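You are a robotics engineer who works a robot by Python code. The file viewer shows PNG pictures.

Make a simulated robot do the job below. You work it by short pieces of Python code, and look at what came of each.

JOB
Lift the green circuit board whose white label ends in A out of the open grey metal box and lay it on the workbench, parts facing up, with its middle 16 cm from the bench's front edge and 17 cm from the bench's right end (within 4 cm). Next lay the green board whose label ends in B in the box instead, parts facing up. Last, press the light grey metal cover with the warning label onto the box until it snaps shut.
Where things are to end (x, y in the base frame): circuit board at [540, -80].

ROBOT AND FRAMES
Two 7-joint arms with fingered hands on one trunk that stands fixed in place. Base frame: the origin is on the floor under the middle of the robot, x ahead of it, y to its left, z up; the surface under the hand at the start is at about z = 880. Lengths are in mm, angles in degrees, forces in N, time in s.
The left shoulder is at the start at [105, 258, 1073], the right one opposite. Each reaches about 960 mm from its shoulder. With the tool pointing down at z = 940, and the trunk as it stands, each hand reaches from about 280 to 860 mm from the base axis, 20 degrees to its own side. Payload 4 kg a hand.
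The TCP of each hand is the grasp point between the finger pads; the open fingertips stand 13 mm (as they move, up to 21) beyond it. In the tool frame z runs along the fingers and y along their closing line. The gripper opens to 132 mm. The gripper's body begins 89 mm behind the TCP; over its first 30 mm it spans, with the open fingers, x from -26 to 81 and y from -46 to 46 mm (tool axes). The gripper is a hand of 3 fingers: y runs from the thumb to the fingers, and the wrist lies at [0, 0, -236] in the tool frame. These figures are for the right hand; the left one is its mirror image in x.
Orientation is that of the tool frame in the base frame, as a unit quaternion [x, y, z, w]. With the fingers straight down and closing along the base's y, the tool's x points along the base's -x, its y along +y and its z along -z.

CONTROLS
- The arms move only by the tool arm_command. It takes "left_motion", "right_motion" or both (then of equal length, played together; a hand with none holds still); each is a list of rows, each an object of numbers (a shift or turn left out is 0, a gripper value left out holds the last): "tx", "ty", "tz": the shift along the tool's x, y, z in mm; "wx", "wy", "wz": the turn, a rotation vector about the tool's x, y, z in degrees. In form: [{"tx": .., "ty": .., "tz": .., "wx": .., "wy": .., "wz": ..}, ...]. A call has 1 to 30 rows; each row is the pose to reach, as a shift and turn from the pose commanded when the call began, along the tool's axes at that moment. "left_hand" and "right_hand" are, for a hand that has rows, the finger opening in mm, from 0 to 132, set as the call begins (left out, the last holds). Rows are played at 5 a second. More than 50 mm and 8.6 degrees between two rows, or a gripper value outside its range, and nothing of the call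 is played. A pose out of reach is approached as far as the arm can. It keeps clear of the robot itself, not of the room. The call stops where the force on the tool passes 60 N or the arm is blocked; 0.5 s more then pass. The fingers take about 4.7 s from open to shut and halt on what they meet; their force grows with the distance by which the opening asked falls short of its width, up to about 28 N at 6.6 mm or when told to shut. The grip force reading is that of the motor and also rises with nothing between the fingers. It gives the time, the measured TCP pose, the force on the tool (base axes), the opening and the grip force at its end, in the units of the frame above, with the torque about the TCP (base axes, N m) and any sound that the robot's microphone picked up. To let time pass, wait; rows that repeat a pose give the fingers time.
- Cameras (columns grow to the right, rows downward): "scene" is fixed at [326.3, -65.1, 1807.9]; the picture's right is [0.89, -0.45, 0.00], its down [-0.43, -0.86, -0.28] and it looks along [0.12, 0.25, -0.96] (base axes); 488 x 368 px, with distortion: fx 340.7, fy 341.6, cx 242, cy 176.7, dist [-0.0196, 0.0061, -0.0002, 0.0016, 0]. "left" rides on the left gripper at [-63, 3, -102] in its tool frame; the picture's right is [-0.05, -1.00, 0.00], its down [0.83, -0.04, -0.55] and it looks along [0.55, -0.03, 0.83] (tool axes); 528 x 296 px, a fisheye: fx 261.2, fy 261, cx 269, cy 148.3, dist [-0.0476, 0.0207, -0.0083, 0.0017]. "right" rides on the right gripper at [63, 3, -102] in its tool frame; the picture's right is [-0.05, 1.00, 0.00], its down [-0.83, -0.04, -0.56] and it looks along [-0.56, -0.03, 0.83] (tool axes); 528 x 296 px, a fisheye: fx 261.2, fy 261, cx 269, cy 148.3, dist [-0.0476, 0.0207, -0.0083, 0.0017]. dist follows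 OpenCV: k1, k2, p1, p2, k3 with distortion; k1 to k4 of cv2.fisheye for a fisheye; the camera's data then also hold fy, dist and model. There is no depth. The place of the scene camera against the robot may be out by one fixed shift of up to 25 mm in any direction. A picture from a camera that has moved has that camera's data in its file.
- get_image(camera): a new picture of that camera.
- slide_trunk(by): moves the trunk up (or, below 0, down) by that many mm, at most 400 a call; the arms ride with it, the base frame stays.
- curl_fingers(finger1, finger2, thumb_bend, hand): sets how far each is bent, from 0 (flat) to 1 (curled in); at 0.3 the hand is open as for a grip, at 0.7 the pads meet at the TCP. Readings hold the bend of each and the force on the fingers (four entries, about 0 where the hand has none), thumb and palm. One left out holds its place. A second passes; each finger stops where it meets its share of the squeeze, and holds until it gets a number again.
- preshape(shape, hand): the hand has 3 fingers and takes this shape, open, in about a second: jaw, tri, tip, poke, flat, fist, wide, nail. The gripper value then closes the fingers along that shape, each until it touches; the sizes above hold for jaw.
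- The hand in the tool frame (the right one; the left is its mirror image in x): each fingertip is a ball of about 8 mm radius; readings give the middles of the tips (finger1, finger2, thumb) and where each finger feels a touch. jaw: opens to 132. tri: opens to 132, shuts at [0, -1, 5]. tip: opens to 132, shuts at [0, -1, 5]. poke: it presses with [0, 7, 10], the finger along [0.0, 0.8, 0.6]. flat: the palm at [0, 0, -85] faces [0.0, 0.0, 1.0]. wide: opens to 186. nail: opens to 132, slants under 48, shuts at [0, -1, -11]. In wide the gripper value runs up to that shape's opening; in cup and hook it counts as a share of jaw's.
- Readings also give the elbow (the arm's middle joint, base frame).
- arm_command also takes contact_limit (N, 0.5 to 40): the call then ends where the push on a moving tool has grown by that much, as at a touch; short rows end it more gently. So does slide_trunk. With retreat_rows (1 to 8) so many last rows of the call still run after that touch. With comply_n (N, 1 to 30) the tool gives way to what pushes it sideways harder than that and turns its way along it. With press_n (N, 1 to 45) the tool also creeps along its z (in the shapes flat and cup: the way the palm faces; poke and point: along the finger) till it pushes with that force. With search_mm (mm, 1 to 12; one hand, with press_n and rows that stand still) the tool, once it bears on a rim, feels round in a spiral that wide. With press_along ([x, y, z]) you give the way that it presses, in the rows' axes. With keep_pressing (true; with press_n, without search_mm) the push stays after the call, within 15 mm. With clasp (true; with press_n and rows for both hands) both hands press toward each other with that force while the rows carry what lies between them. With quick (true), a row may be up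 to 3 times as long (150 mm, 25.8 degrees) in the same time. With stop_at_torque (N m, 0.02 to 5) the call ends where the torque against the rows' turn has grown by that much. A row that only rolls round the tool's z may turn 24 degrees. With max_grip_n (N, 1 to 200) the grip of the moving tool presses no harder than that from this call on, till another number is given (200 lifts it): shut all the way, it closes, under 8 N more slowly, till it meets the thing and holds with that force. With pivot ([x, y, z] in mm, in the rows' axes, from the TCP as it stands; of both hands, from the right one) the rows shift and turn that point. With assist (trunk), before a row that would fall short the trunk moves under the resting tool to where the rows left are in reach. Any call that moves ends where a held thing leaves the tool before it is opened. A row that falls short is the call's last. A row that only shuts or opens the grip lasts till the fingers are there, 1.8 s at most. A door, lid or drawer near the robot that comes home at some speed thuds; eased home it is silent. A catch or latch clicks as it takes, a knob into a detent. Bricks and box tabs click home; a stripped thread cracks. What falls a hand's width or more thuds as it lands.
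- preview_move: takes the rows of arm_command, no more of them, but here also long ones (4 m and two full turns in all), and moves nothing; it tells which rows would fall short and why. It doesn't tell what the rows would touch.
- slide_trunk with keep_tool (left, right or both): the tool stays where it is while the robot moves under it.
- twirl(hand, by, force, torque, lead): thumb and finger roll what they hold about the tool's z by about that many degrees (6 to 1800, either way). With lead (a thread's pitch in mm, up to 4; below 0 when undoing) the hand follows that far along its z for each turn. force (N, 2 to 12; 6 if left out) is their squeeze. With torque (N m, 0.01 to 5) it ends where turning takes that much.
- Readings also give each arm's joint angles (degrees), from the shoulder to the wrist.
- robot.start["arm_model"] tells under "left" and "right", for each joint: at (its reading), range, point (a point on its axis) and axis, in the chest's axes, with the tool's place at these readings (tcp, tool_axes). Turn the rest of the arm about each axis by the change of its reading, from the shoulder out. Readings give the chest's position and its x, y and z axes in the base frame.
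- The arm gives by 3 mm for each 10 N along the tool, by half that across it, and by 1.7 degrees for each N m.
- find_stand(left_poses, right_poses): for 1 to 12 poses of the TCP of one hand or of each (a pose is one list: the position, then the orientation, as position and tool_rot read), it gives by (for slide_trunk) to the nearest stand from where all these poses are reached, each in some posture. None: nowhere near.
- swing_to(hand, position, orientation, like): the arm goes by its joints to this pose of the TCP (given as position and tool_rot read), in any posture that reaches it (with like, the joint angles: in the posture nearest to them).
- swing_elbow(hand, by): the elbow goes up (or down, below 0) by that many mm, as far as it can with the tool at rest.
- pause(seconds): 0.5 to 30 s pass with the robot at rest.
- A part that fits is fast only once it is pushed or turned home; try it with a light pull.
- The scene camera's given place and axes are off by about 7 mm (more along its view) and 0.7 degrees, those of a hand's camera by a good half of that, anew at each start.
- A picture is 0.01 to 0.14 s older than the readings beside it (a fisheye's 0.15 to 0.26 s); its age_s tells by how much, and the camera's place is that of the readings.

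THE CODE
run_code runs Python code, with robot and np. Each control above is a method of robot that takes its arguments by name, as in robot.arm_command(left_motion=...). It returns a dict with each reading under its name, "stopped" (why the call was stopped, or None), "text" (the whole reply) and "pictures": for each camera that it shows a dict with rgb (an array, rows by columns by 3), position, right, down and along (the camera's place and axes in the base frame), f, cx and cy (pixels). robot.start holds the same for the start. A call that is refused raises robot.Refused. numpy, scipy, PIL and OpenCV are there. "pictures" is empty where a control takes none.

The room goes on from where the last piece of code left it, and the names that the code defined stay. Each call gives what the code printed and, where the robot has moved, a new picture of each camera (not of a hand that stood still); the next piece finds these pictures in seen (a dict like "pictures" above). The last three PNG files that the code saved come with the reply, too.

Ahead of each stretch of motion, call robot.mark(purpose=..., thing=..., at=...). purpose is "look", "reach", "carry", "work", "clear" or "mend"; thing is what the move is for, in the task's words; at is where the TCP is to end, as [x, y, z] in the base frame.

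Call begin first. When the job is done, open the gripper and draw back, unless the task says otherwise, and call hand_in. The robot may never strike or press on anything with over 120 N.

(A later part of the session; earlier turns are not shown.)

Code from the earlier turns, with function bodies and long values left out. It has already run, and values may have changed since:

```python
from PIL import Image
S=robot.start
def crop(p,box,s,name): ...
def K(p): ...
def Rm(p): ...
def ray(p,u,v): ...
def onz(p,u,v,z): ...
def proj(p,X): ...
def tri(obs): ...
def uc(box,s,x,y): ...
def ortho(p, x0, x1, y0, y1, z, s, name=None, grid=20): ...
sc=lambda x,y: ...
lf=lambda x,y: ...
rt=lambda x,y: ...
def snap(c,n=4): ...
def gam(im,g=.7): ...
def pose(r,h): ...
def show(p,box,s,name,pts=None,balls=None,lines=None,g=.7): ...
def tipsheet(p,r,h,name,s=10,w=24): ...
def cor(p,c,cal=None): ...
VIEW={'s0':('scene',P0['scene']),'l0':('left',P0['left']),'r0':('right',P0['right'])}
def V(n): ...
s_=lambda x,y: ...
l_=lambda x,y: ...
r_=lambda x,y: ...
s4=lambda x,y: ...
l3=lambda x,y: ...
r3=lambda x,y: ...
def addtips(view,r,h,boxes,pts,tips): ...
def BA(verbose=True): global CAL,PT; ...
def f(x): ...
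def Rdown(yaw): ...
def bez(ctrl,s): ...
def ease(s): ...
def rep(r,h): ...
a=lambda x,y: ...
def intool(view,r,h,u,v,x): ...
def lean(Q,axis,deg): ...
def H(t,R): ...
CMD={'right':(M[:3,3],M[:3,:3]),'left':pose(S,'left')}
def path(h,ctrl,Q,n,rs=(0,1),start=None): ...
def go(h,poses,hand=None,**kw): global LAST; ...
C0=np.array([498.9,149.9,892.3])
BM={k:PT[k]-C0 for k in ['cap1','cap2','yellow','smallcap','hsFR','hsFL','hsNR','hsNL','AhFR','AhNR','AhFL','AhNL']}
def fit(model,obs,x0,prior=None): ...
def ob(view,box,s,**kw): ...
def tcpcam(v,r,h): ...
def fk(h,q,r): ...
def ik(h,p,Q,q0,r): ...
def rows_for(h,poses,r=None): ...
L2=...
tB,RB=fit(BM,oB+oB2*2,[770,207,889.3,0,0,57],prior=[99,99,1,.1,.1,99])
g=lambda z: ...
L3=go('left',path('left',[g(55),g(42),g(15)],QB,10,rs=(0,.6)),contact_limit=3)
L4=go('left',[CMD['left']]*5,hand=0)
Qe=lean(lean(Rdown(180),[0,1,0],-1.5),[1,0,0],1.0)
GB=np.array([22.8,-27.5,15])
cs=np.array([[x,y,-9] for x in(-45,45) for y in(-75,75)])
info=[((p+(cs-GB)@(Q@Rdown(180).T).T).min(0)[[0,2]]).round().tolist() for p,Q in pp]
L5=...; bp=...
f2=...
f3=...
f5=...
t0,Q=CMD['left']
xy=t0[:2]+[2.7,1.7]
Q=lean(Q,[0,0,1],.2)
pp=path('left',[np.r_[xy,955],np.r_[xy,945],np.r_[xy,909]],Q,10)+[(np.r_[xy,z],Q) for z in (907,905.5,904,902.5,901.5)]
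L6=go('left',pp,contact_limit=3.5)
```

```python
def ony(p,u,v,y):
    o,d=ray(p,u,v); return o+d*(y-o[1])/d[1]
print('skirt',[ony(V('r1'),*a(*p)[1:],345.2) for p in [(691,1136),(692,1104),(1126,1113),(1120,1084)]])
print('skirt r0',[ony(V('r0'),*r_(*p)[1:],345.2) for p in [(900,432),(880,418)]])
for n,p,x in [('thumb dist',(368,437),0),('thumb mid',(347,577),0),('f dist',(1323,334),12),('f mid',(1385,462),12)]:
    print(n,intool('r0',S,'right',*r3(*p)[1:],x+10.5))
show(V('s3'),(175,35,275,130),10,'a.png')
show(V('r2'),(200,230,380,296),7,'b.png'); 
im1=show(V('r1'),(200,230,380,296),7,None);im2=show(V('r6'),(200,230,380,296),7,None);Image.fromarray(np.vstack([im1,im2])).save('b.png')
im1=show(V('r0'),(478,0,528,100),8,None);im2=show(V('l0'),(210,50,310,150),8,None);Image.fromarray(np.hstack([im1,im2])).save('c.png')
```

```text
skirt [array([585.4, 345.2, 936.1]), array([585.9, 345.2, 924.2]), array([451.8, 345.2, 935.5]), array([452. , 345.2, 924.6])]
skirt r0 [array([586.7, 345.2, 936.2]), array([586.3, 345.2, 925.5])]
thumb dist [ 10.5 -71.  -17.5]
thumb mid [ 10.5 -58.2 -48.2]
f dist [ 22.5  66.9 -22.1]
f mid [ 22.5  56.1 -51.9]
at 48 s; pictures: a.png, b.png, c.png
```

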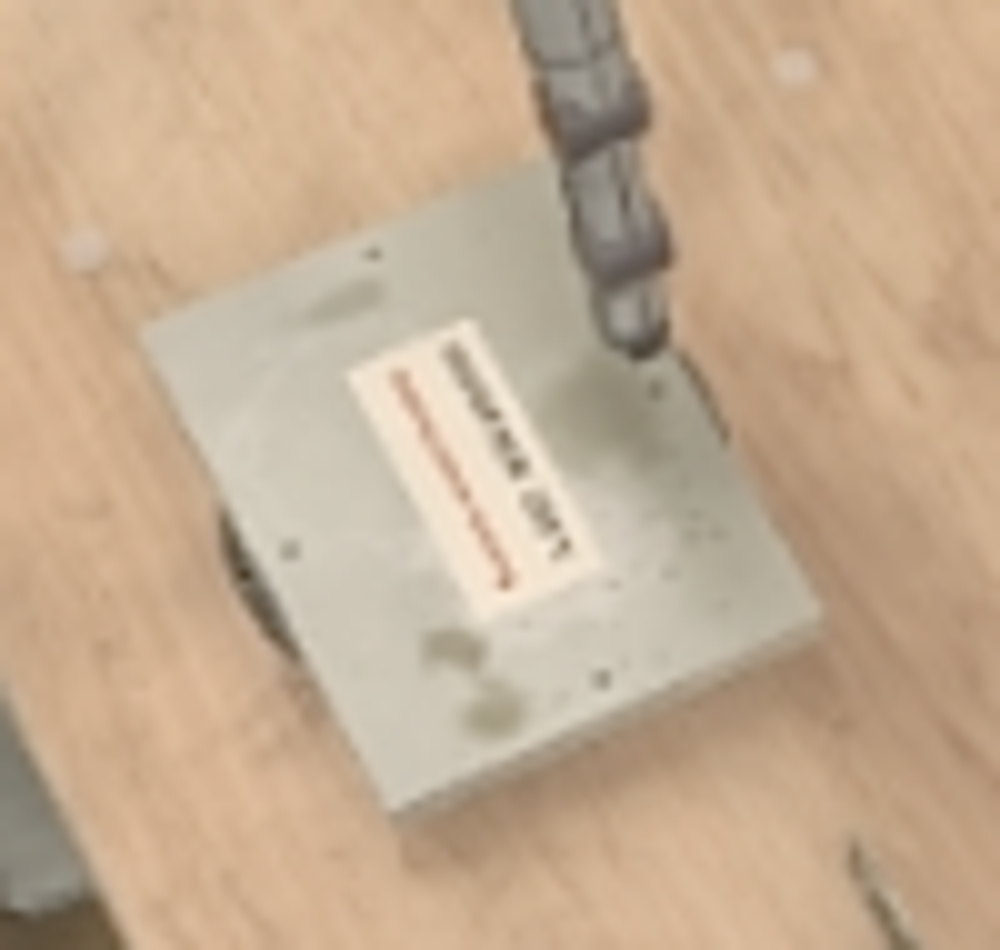

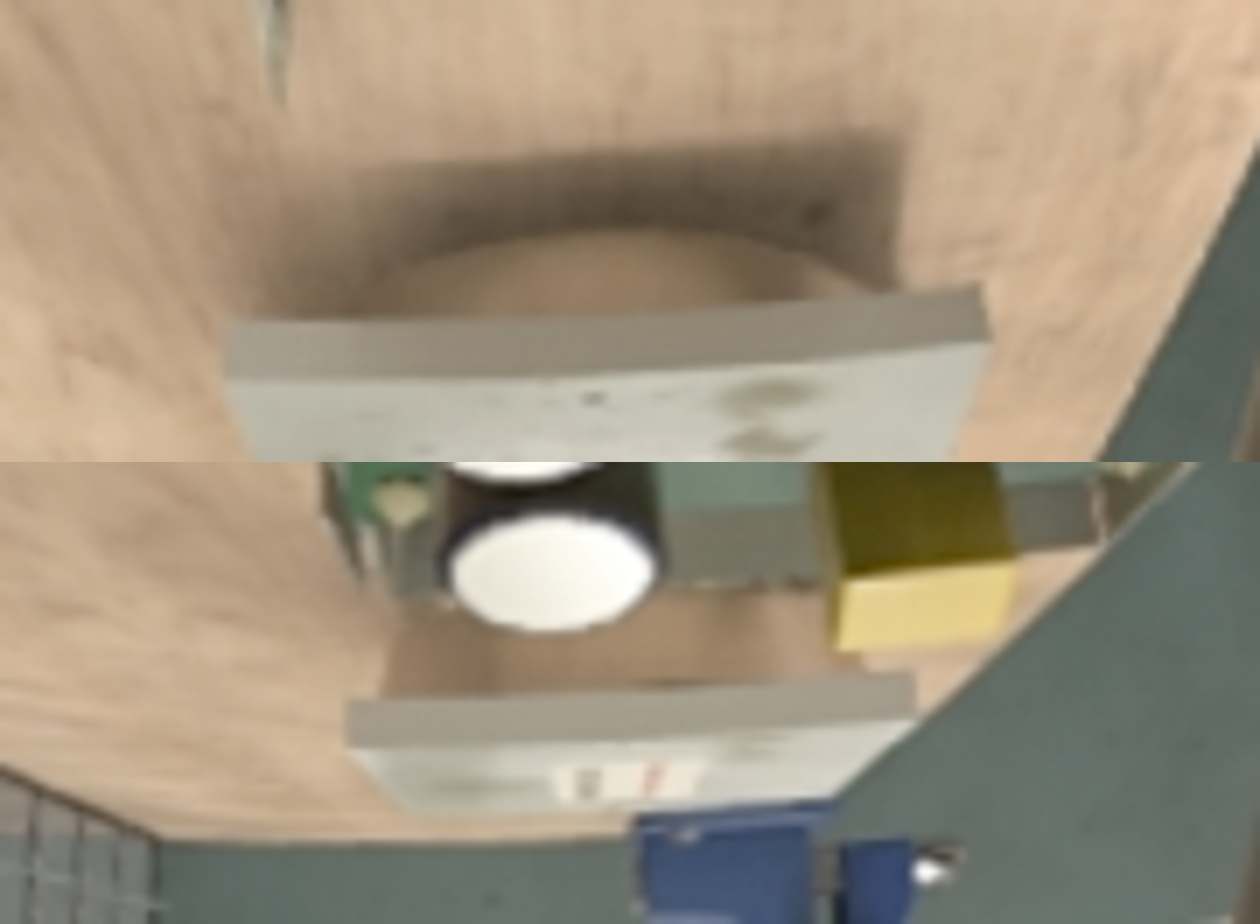

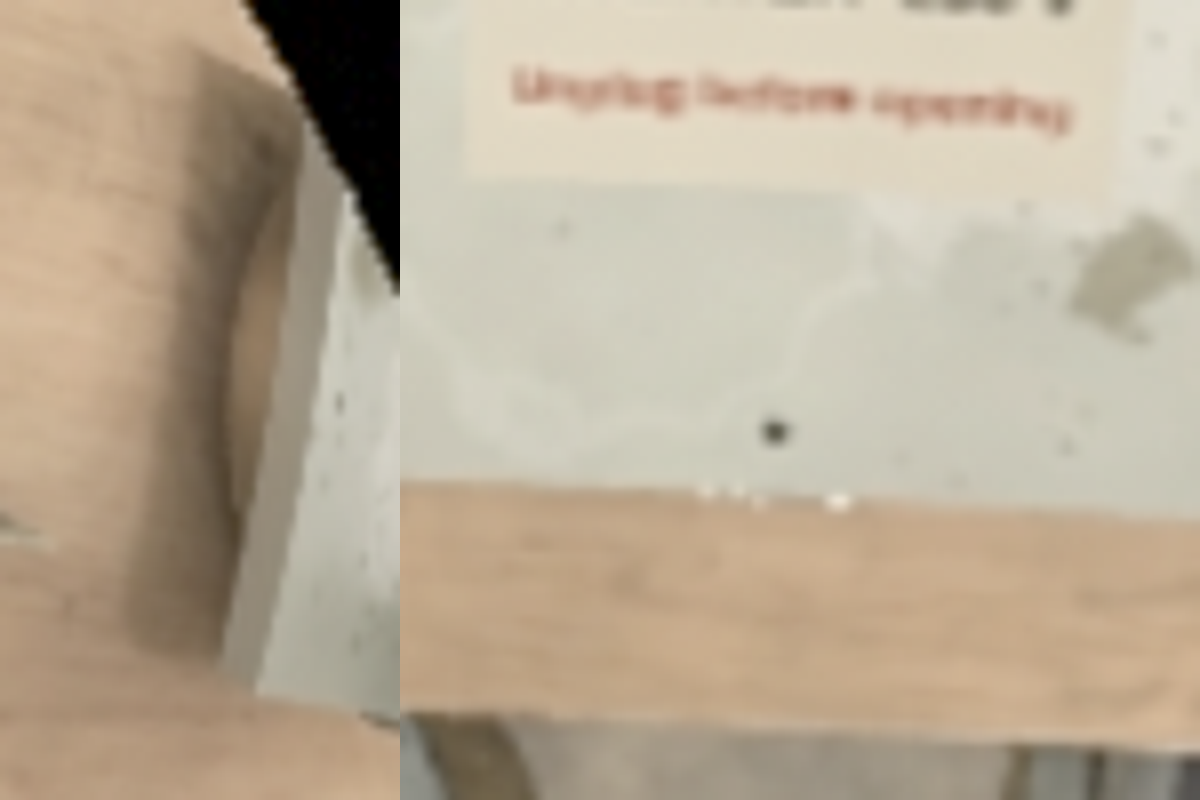

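```python
CMD['left']=(np.r_[xy,905.3],Q)
t0=CMD['left'][0]; t1=t0+[-1.5,0,0]
pp=[(t0+[-.7,0,0],Q),(t1,Q),(t1+[0,0,.5],Q)]+path('left',[t1+[0,0,40],t1+[0,0,70],[520,150,985],[520,205,988]],Rdown(180),10,rs=(.4,1),start=(t1+[0,0,.5],Q))
print([p.round().tolist() for p,_ in pp])
robot.mark(purpose='clear',thing='green board B',at=[520,205,988])
L7=go('left',pp,hand=37)
VIEW['l7']=('left',snap('left'));VIEW['s5']=('scene',snap('scene'))
show(V('l7'),(110,0,410,230),5,'a.png',pts=bp+[C0+x for k,x in BM.items() if k[:2] in('Ah','ca','sm')]);print(tcpcam('l7',L7,'left')[0])
```

```text
[[523.0, 124.0, 905.0], [522.0, 124.0, 905.0], [522.0, 124.0, 906.0], [522.0, 124.0, 916.0], [522.0, 125.0, 928.0], [522.0, 126.0, 942.0], [522.0, 129.0, 955.0], [522.0, 136.0, 967.0], [521.0, 146.0, 975.0], [521.0, 160.0, 981.0], [520.0, 176.0, 985.0], [520.0, 192.0, 987.0], [520.0, 205.0, 988.0]]
t 52.2 stopped None pos [517.6 205.2 989.9] yaw 180.0 tilt [-0.2 -0.2]
{'ft_force': [0.1, 0.3, 0.3], 'moment': [0.03, -0.01, -0.03], 'gripper_width': 35.8, 'grip_force': 0.0, 'shape': 'jaw', 'bend': [0.59, 0.59, 0.59], 'finger forces': [0.0, 0.0, 0.0, 0.1, 0.1, 0.0], 'fingertips': [[-11.6, 26.1, 4.4], [11.8, 26.2, 5.2], [-0.3, -27.2, 4.0]], 'joint angles': [125.8, 55.7, -84.6, 125.1, 111.2, -100.7, -108.2], 'elbow': [307.1, 518.6, 1146.9], "joints allow a turn about the tool's z of": [60.0, -290.0]}
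  > left joints allow a turn about the tool's z of: [60.0, -290.0]
cmd [520. 205. 988.]
[516.5 204.1 988.7]
at 52 s; pictures: scene, left, a.png
```

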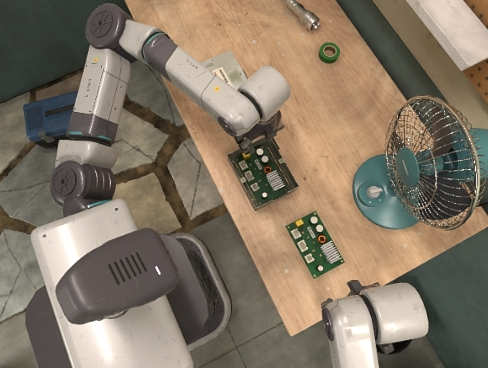

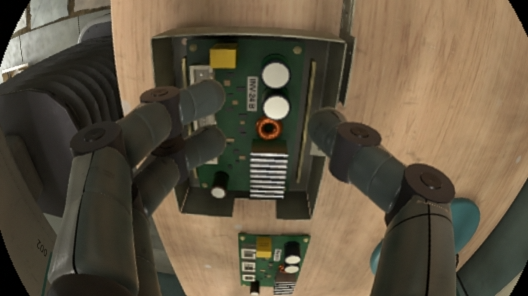

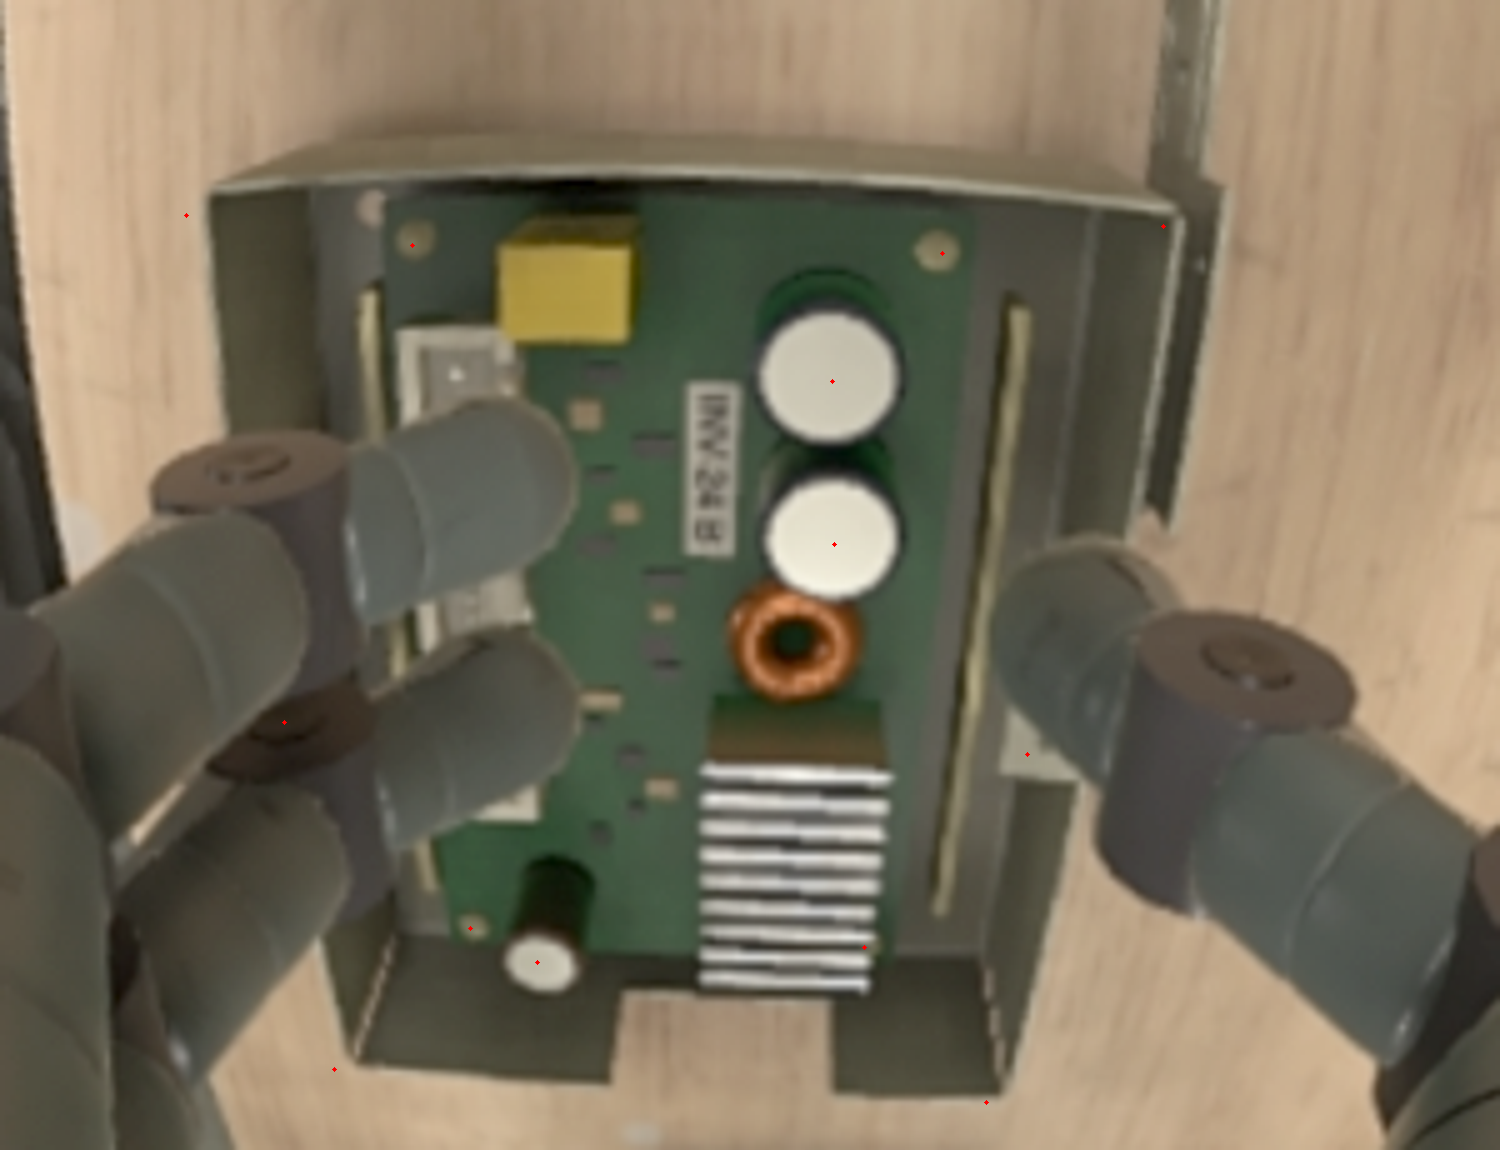

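```python
VIEW['r11']=('right',snap('right'))
ims=[show(V(v),(235,225,345,296),10,None,pts=bp) for v in('r9','r11')];Image.fromarray(np.vstack(ims)).save('a.png')
ims=[show(V(v),(220,112,305,218),9,None,pts=bp) for v in('s3','s5')];Image.fromarray(np.hstack(ims)).save('b.png')
```

```text
at 52 s; pictures: a.png, b.png
```

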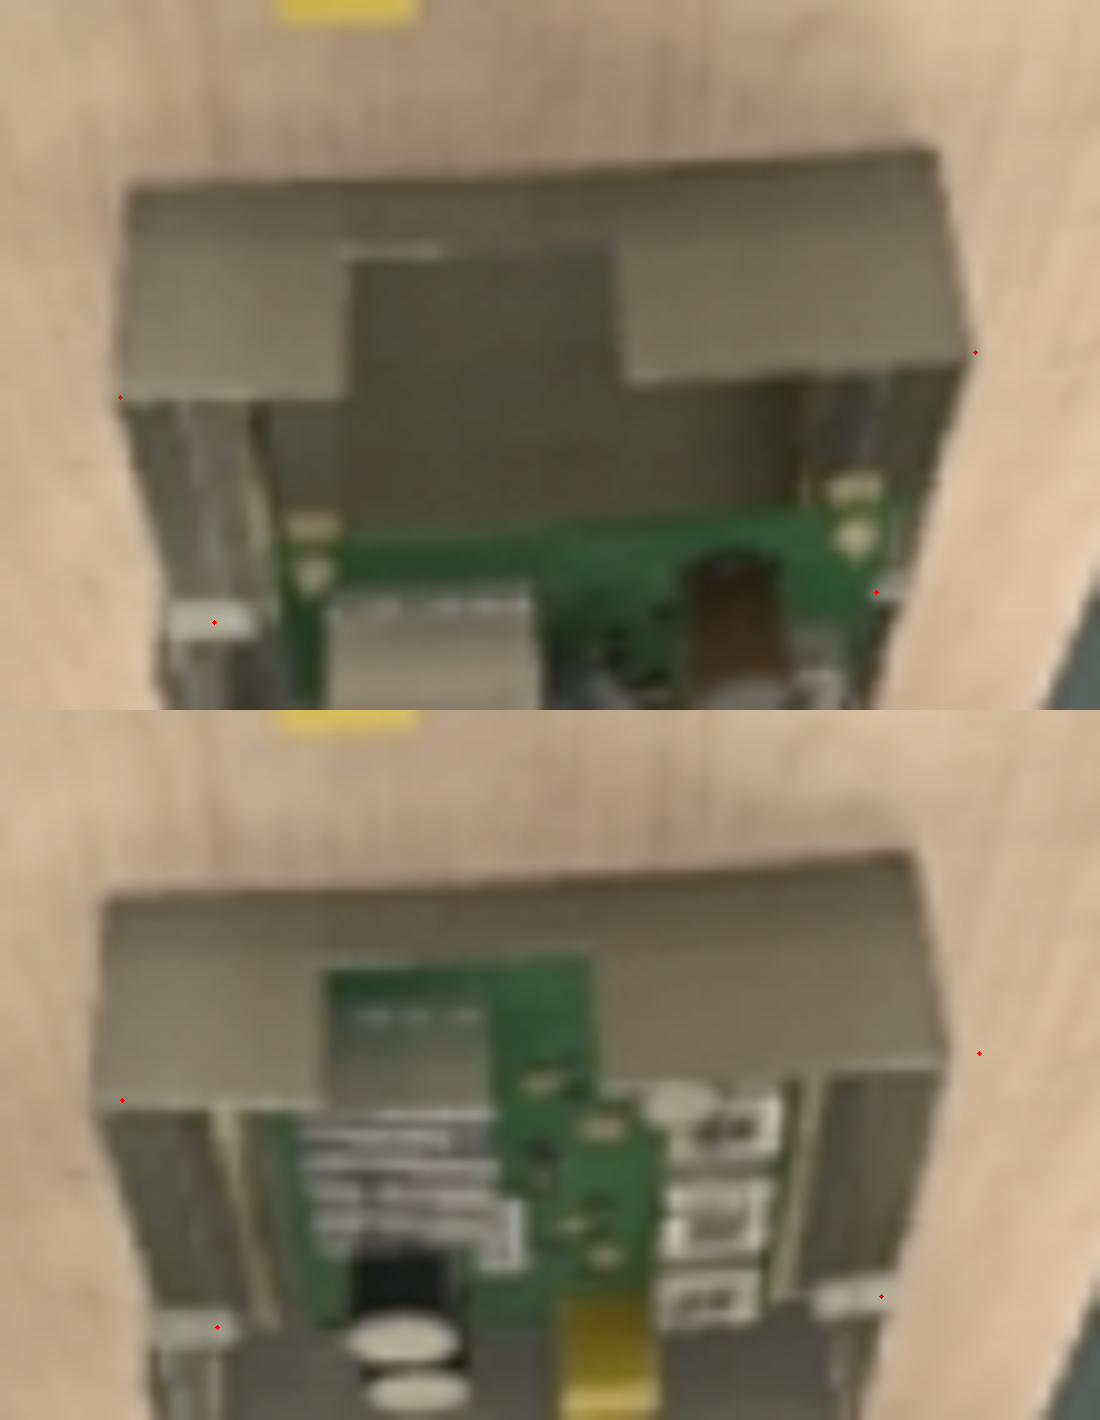

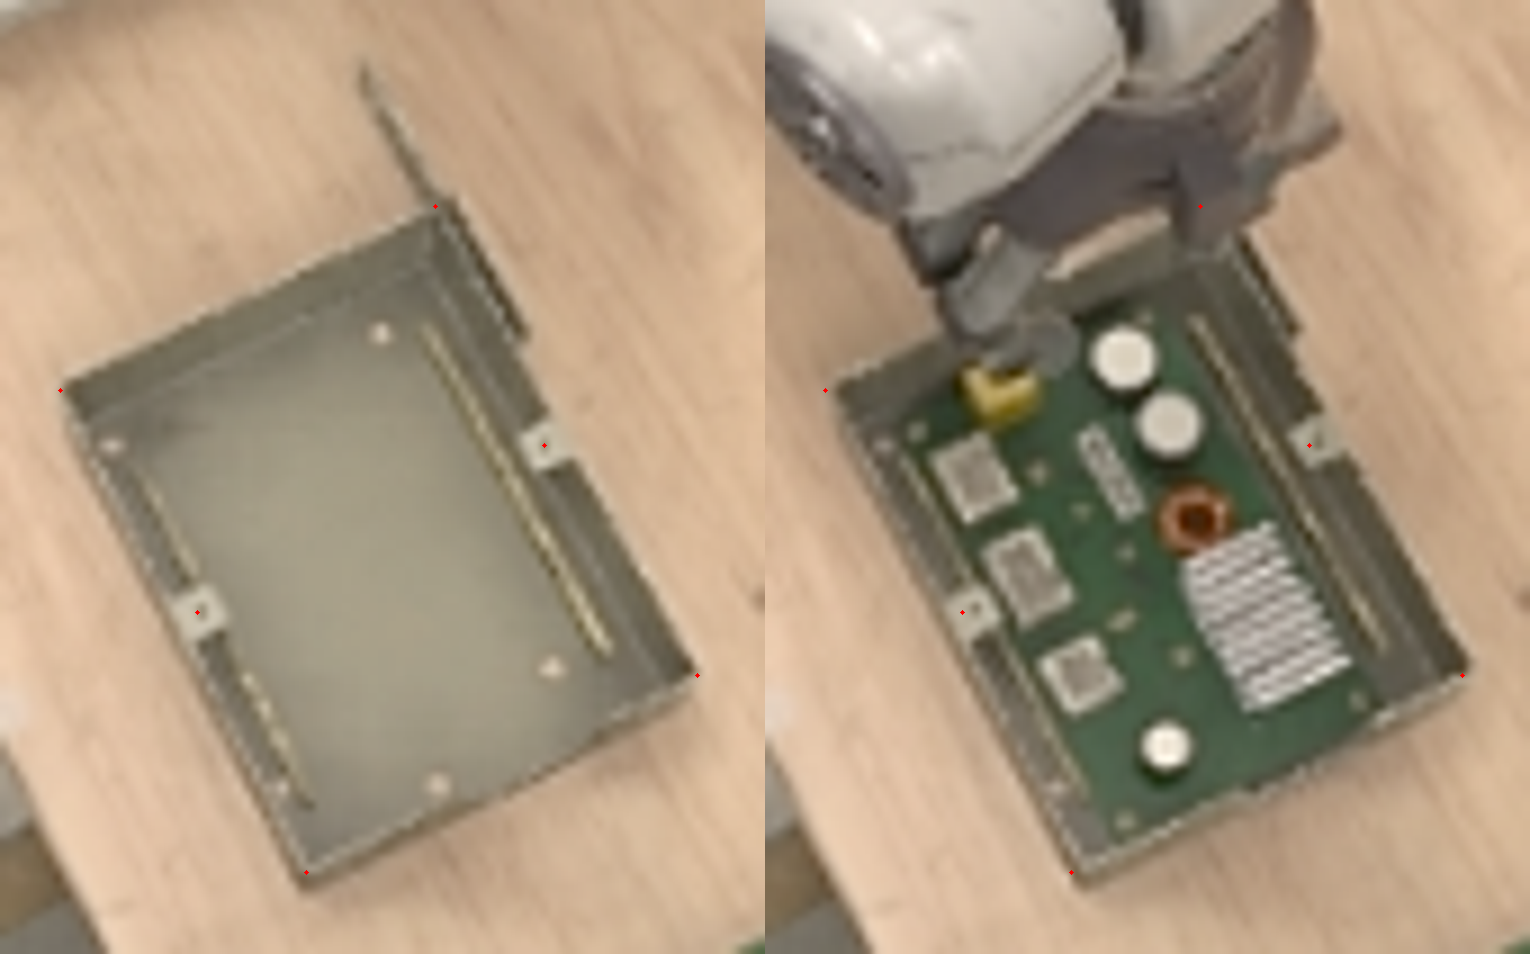

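```python
# use the mean of the pose estimates for each hand view
def fixview(v,h,r,cmd,bias=np.zeros(3)):
    c,p=VIEW[v]
    if 'raw' not in p: p['raw']=np.array(p['position']).copy()
    p['position']=p['raw'].copy()
    tc=tcpcam(v,r,h)[0]; m=(tc+pose(r,h)[0]+(np.array(cmd)+bias)*2)/4 if cmd is not None else (tc+pose(r,h)[0])/2
    p['position']=p['raw']+m-tc; p['tcp']=m; return m
for v,r,c in [('l0',S,[532,423.1,1115.8]),('l2',L2,[794.5,221.1,961.2]),('l3',L3,[807.4,213.4,904.2]),('l4',L4,[807.4,213.4,904.2]),('l5',L5,[521,122.5,962]),('l6',L6,[523.7,124.2,905.3]),('l7',L7,[520,205,988])]:
    print(v,tcpcam(v,r,'left')[0]-c,pose(r,'left')[0]-c)
print(VIEW['l0'][1]['position'],VIEW['l1'][1]['position'],[VIEW[v][1]['position'] for v in('r9','r10','r11')])
b=lambda x,y:(V('l7'),)+uc((110,0),5,x,y)
def sh(o,d=3.5):
    p=dict(V(o[0]));p['position']=p['position']+[d,0,0];return (p,)+o[1:]
print('plate corner',tri([b(1222,187),sh(l_(455,213)),sh(r_(670,328)),sh(s_(503,520))]))
print('plate end',tri([b(1168,533),sh(l_(640,268)),sh(r_(527,308)),sh(s_(545,600))]))
print('box',[onz(*b(*p),923) for p in[(208,187),(1183,207),(1005,1097),(353,1064)]])
```

```text
l0 [-0.7 -0.7  0.2] [0. 0. 0.]
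l2 [-1.  -1.5  0.8] [-0.8 -0.5  1. ]
l3 [-2.4 -0.8  1.5] [-1.5 -1.5  0.2]
l4 [-2.1 -0.6  1.9] [-1.4 -1.3  0.6]
l5 [-4.5 -1.5  1.8] [-2.4 -1.4  1.7]
l6 [-2.4 -0.2  1.4] [-3.1 -1.6  1.6]
l7 [-3.5 -0.9  0.7] [-2.4  0.2  1.9]
[ 594.3  425.6 1218. ] [ 593.   426.3 1217.3] [array([ 504.2, -275.4, 1120.7]), array([ 504.3, -275.3, 1120.6]), array([ 503.8, -273.5, 1121.2])]
plate corner (array([573.9, 237. , 916.1]), array([1.4, 1.5, 1.3, 2.9]))
plate end (array([574.1, 183.3, 914.7]), array([2. , 1.8, 0.9, 0.3]))
box [array([438.7, 234.6, 923. ]), array([565.8, 235.6, 923. ]), array([566. ,  70.4, 923. ]), array([438.9,  70.4, 923. ])]
at 52 s; pictures: none, as the robot has not moved
```

```python
robot.mark(purpose='reach',thing='light grey metal cover',at=[522,465,985])
go('left',path('left',[[522,465,985]],Rdown(180),10),hand=132)
L8=LAST=robot.preshape(shape='wide',hand='left'); rep(L8,'left')
VIEW['l8']=('left',snap('left'))
show(V('l8'),(0,0,528,296),3,'a.png',pts=[PT[k] for k in PT if k[:2]=='cv']);print(tcpcam('l8',L8,'left')[0])
```

```text
t 55.2 stopped None pos [519.4 463.6 989.2] yaw 180.0 tilt [-0.2  0. ]
{'ft_force': [-0.2, -0.7, 0.7], 'moment': [-0.01, 0.02, -0.01], 'gripper_width': 130.8, 'grip_force': 0.0, 'shape': 'jaw', 'bend': [0.3, 0.3, 0.31], 'finger forces': [0.0, 0.0, 0.0, 0.1, 0.0, 0.1], 'fingertips': [[-12.1, 74.0, 5.2], [11.4, 73.9, 5.4], [-0.5, -75.3, 3.7]], 'joint angles': [121.0, 82.5, -81.4, 116.4, 102.3, -109.5, -144.0], 'elbow': [175.0, 592.9, 1097.4], "joints allow a turn about the tool's z of": [20.0, -310.0]}
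  > left joints allow a turn about the tool's z of: [20.0, -310.0]
cmd [522. 465. 985.]
t 56.1 stopped None pos [519.5 463.6 989.3] yaw 180.0 tilt [-0.2  0. ]
{'ft_force': [-0.7, -0.3, -0.4], 'moment': [0.01, 0.01, -0.02], 'gripper_width': 185.0, 'grip_force': 0.0, 'shape': 'wide', 'bend': [0.03, 0.03, 0.0], 'finger forces': [0.1, 0.0, 0.1, 0.0, 0.1, 0.0], 'fingertips': [[-11.8, 101.1, -12.3], [12.2, 102.2, -11.3], [-0.3, -102.2, -14.8]], 'joint angles': [121.0, 82.5, -81.4, 116.4, 102.3, -109.5, -144.0], 'elbow': [175.0, 592.9, 1097.4]}
[518.7 462.9 988. ]
at 56 s; pictures: scene, left, a.png
```

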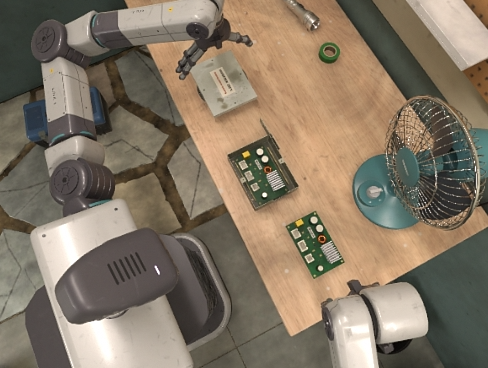

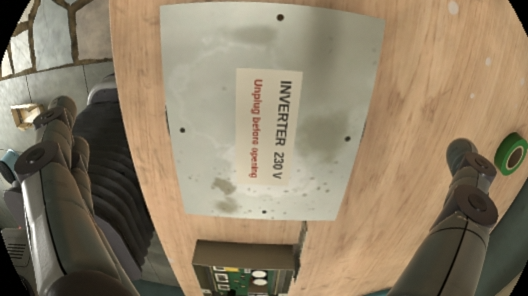

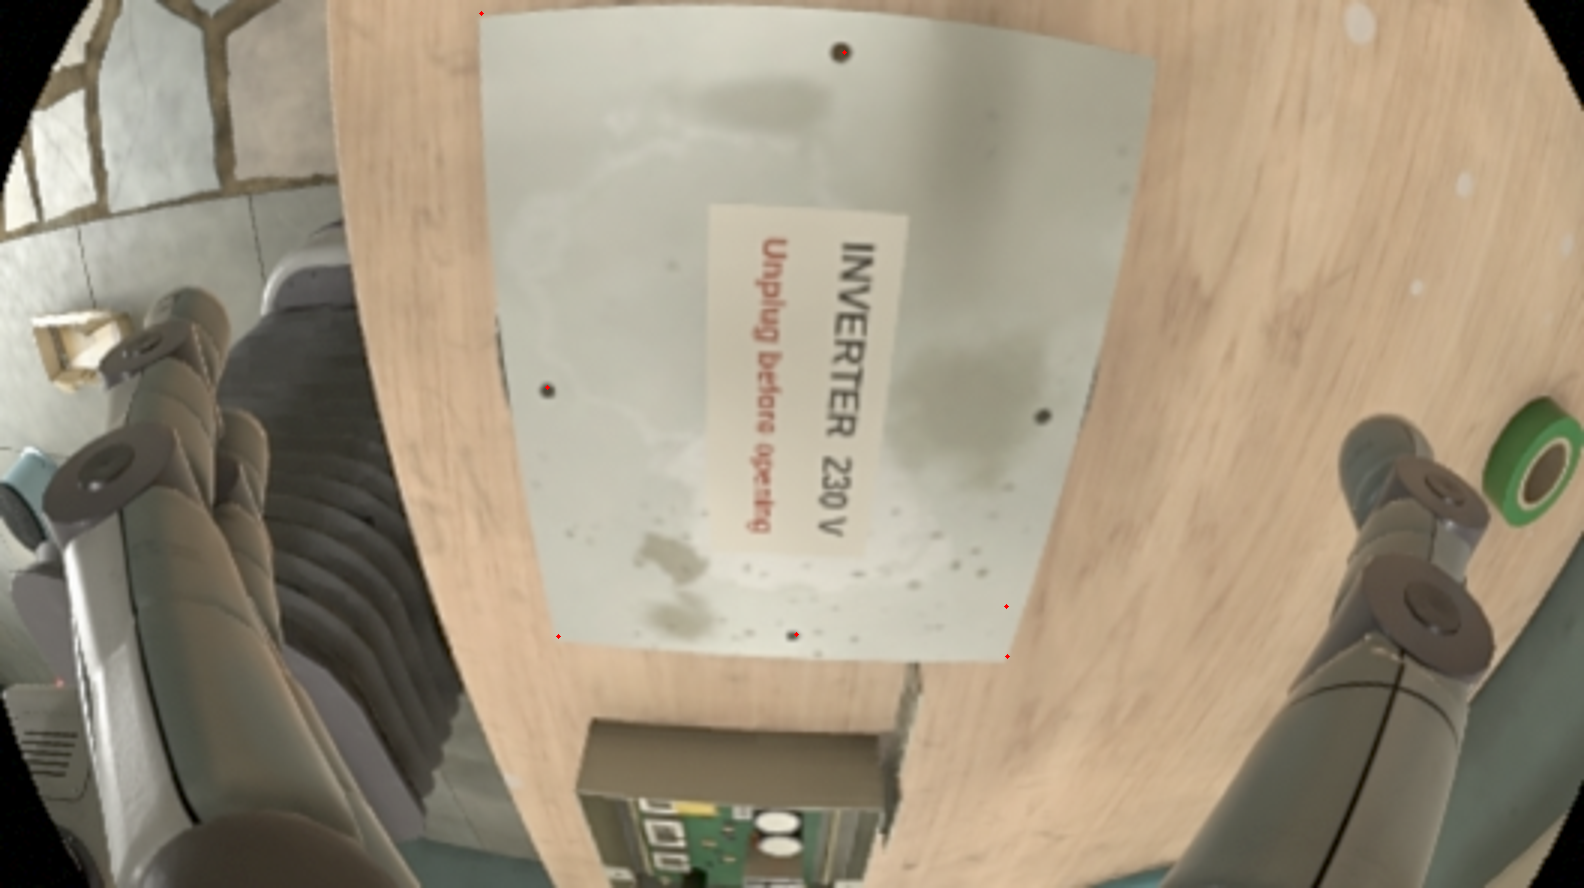

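```python
c=lambda x,y:('l8',)+uc((0,0),3,x,y)
cv=dict(NL=(479,15),FL=(1156,59),FR=(1009,661),NR=(558,640),hL=(840,52),hN=(547,390),hF=(1043,416),hR=(793,635),lNL=(710,204),lFL=(909,215))
CV={k:onz(V('l8'),*c(*p)[1:],935.7) for k,p in cv.items()}
for k in CV: print(k,CV[k])
cc=np.mean([CV[k] for k in('NL','FL','FR','NR')],0);print(cc)
VIEW['s6']=('scene',snap('scene'))
i1=gam(ortho(V('l8'),430,610,330,530,924.5,4,grid=10));i2=gam(ortho(V('s6'),430,610,330,530,924.5,4,grid=10));Image.fromarray(np.hstack([i1,i2])).save('a.png')
for n,p,x in [('thumb dist',(1443,489),0),('thumb mid',(1432,605),0),('f dist',(143,350),-12),('f mid',(105,468),-12)]:
    print(n,intool('l8',L8,'left',*c(*p)[1:],x-10.5))
```

```text
NL [452.8 515.1 935.7]
FL [586.2 514.1 935.7]
FR [587.7 342.5 935.7]
NR [451.9 343.8 935.7]
hL [523.3 506.1 935.7]
hN [461.8 429.9 935.7]
hF [576.5 429.1 935.7]
hR [521.8 353.1 935.7]
lNL [499.8 474.2 935.7]
lFL [539.3 474.1 935.7]
[519.6 428.9 935.7]
thumb dist [-10.5 -86.6 -34. ]
thumb mid [-10.5 -65.6 -55.3]
f dist [-22.5  81.7 -33.6]
f mid [-22.5  65.6 -56.7]
at 56 s; pictures: a.png
```

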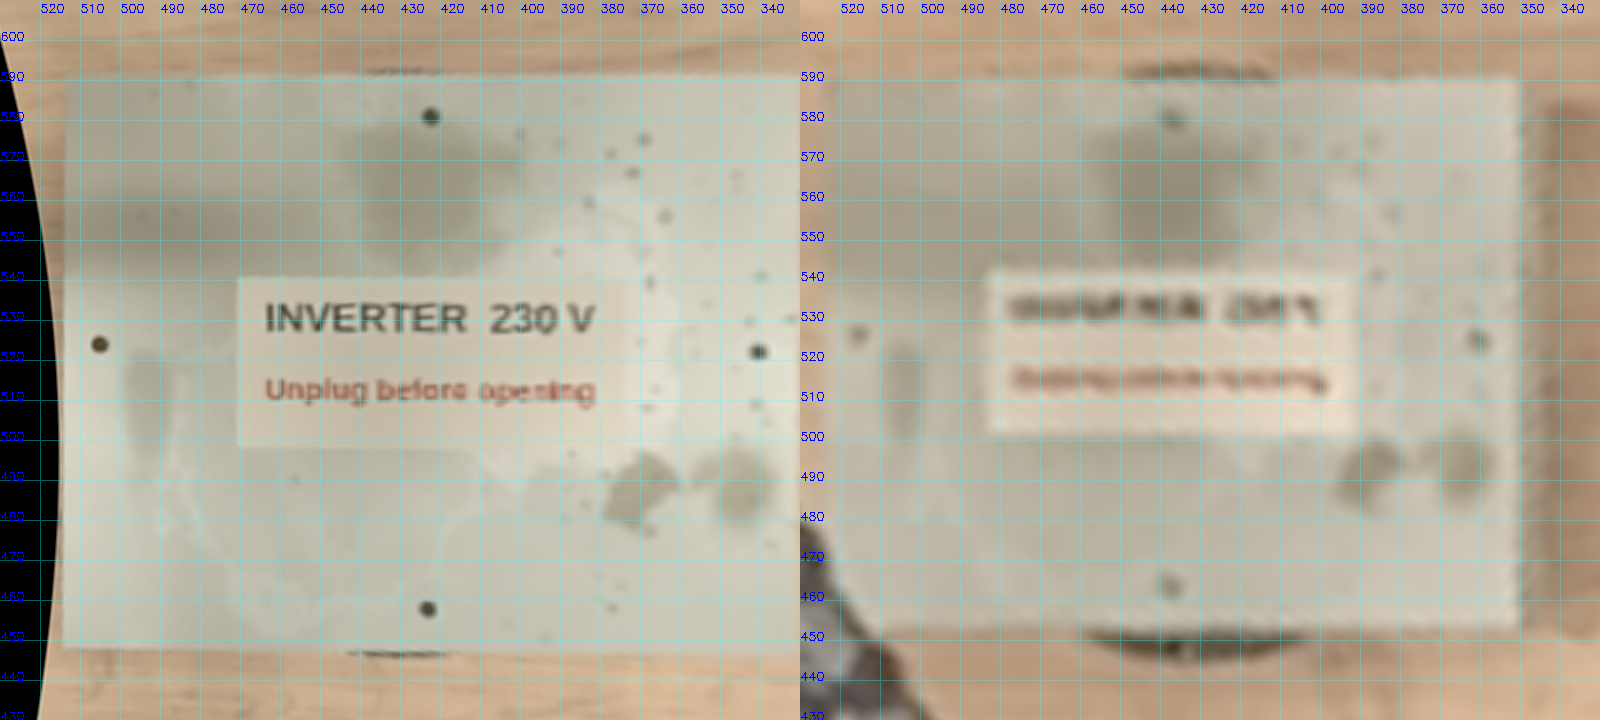

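```python
QC=lean(Rdown(180),[0,1,0],.2)
robot.mark(purpose='reach',thing='light grey metal cover',at=[520,430,938])
L9=go('left',path('left',[[522.3,431.4,965],[522.3,431.4,935.5]],QC,10),hand=146,contact_limit=2.5)
VIEW['l9']=('left',snap('left'))
show(V('l9'),(0,0,528,296),3,'a.png',pts=list(CV.values()));print(tcpcam('l9',L9,'left')[0])
VIEW['s7']=('scene',snap('scene'));show(V('s7'),(175,35,275,130),8,'b.png')
```

```text
t 59.1 stopped None pos [519.6 429.4 937. ] yaw 180.0 tilt [-0.2  0. ]
{'ft_force': [0.3, -1.0, 0.0], 'moment': [-0.01, 0.01, 0.02], 'gripper_width': 143.1, 'grip_force': 0.0, 'shape': 'wide', 'bend': [0.23, 0.24, 0.24], 'finger forces': [0.0, 0.0, 0.1, 0.0, 0.0, 0.0], 'fingertips': [[-11.1, 81.3, 1.2], [12.1, 81.3, 0.9], [0.4, -81.9, -0.2]], 'joint angles': [115.8, 82.6, -83.3, 122.0, 99.4, -102.7, -139.5], 'elbow': [177.1, 591.3, 1089.3], "joints allow a turn about the tool's z of": [30.0, -310.0]}
  > left joints allow a turn about the tool's z of: [30.0, -310.0]
cmd [522.3 431.4 935.5]
[520.1 430.4 937.6]
at 59 s; pictures: scene, left, a.png, b.png
```

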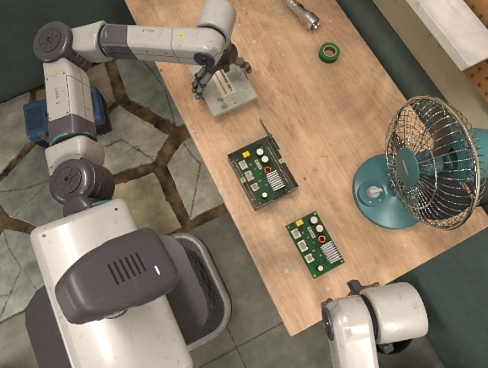

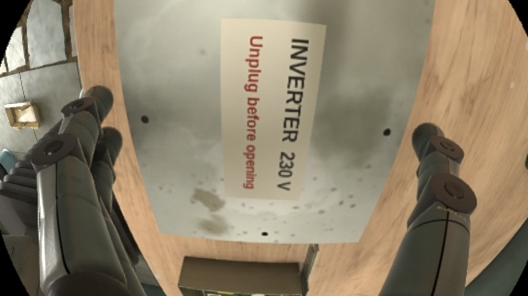

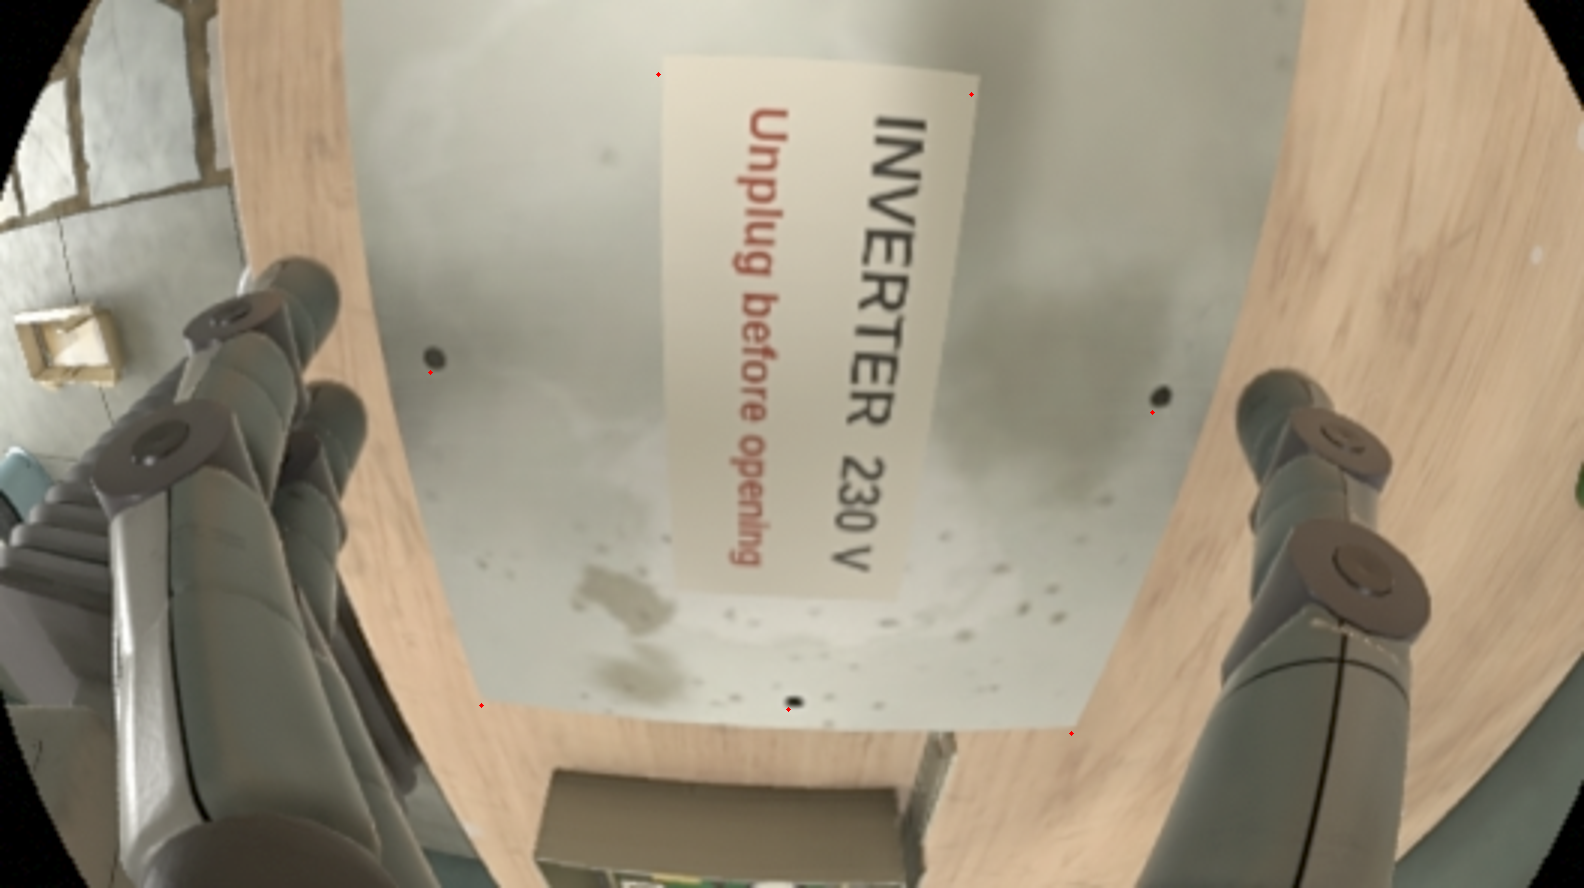

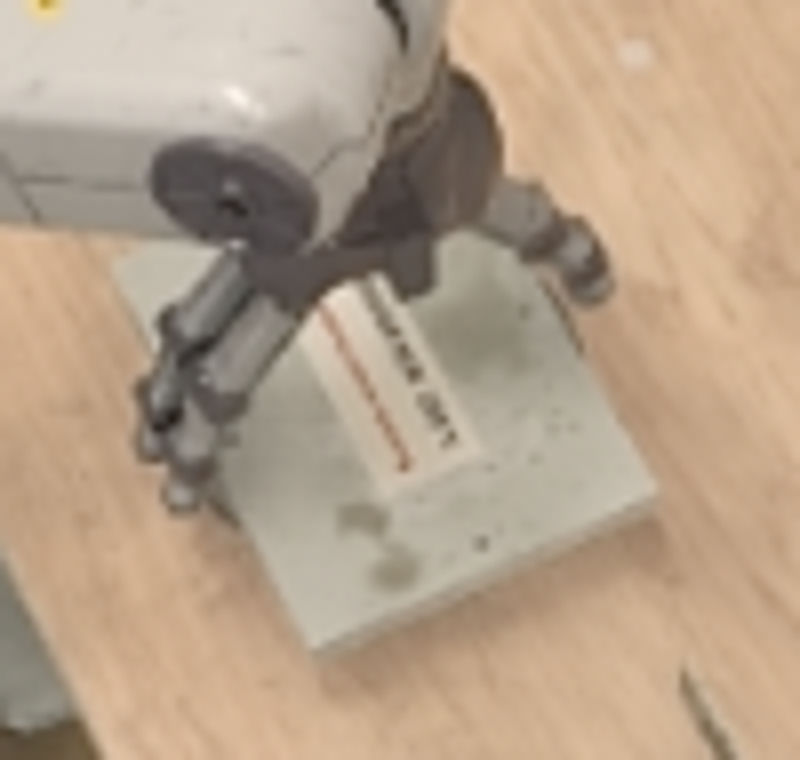

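```python
CM=dict(NL=np.array([-67.1,85.4,0]),FL=np.array([67.1,85.4,0]),FR=np.array([67.1,-85.4,0]),NR=np.array([-67.1,-85.4,0]))
t,R=fit(CM,[(k,c(*cv[k])) for k in CM],[519,430,936,0,0,0])
for k in cv:
    if k not in CM:
        o,d=ray(V('l8'),*c(*cv[k])[1:]);o=R.T@(o-t);d=R.T@d;CM[k]=o-d*o[2]/d[2];print(k,CM[k])
o9=dict(FR=(1076,726),NR=(482,700),hN=(434,358),hF=(1160,396),hR=(794,702),lNL=(663,56),lFL=(980,76))
t,R=fit(CM,ob('l9',(0,0),3,**o9),[519,430,936,0,0,0]); print('TCP-cover',tcpcam('l9',L9,'left')[0]-t)
```

```text
[519.4 429.3 935.6  -0.6  -0.3  -0.1] res [0.5 0.8 0.8 0.3]
hL [ 3.8 76.8  0. ]
hN [-57.7   0.2   0. ]
hF [57.1 -0.   0. ]
hR [  2.6 -75.5   0. ]
lNL [-19.7  44.7   0. ]
lFL [19.9 44.7  0. ]
[520.3 431.8 935.4  -0.6  -0.2   0. ] res [0.2 0.5 0.6 0.3 0.2 0.6 0.5]
TCP-cover [-0.1 -1.4  2.2]
at 59 s; pictures: none, as the robot has not moved
```

```python
t0=CMD['left'][0]; t1=t0+[0,1,-1.8]
L10=go('left',[(t0+[0,.5,-.8],QC),(t1,QC),(t1,QC),(t1,QC),(t1,QC)],hand=0)
VIEW['l10']=('left',snap('left'))
show(V('l10'),(0,0,528,296),3,'a.png',pts=[t+R@x for x in CM.values()]);print(tcpcam('l10',L10,'left')[0])
```

```text
t 60.9 stopped None pos [520.2 429.5 938.2] yaw 180.0 tilt [0.1 0.1]
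{'ft_force': [-0.2, -1.6, 4.6], 'mean force': [-1.24, -1.62, 4.01], 'moment': [-0.01, -0.11, -0.01], 'gripper_width': 129.7, 'grip_force': 27.4, 'shape': 'wide', 'bend': [0.32, 0.32, 0.31], 'finger forces': [14.1, 14.2, 0.0, 0.0, 27.3, 0.0], 'fingertips': [[-12.4, 71.0, 6.0], [11.5, 70.8, 6.3], [0.1, -76.2, 4.3]], 'touch': [[-12.0, 65.7, 3.4], [11.9, 66.7, 3.6], [0.5, -69.5, 3.3]], 'joint angles': [115.7, 82.7, -83.2, 122.0, 99.2, -102.4, -139.7], 'elbow': [176.5, 589.7, 1090.7], "joints allow a turn about the tool's z of": [30.0, -310.0]}
  > left joints allow a turn about the tool's z of: [30.0, -310.0]
cmd [522.3 432.4 933.7]
[519.4 429.5 938.5]
at 61 s; pictures: scene, left, a.png
```

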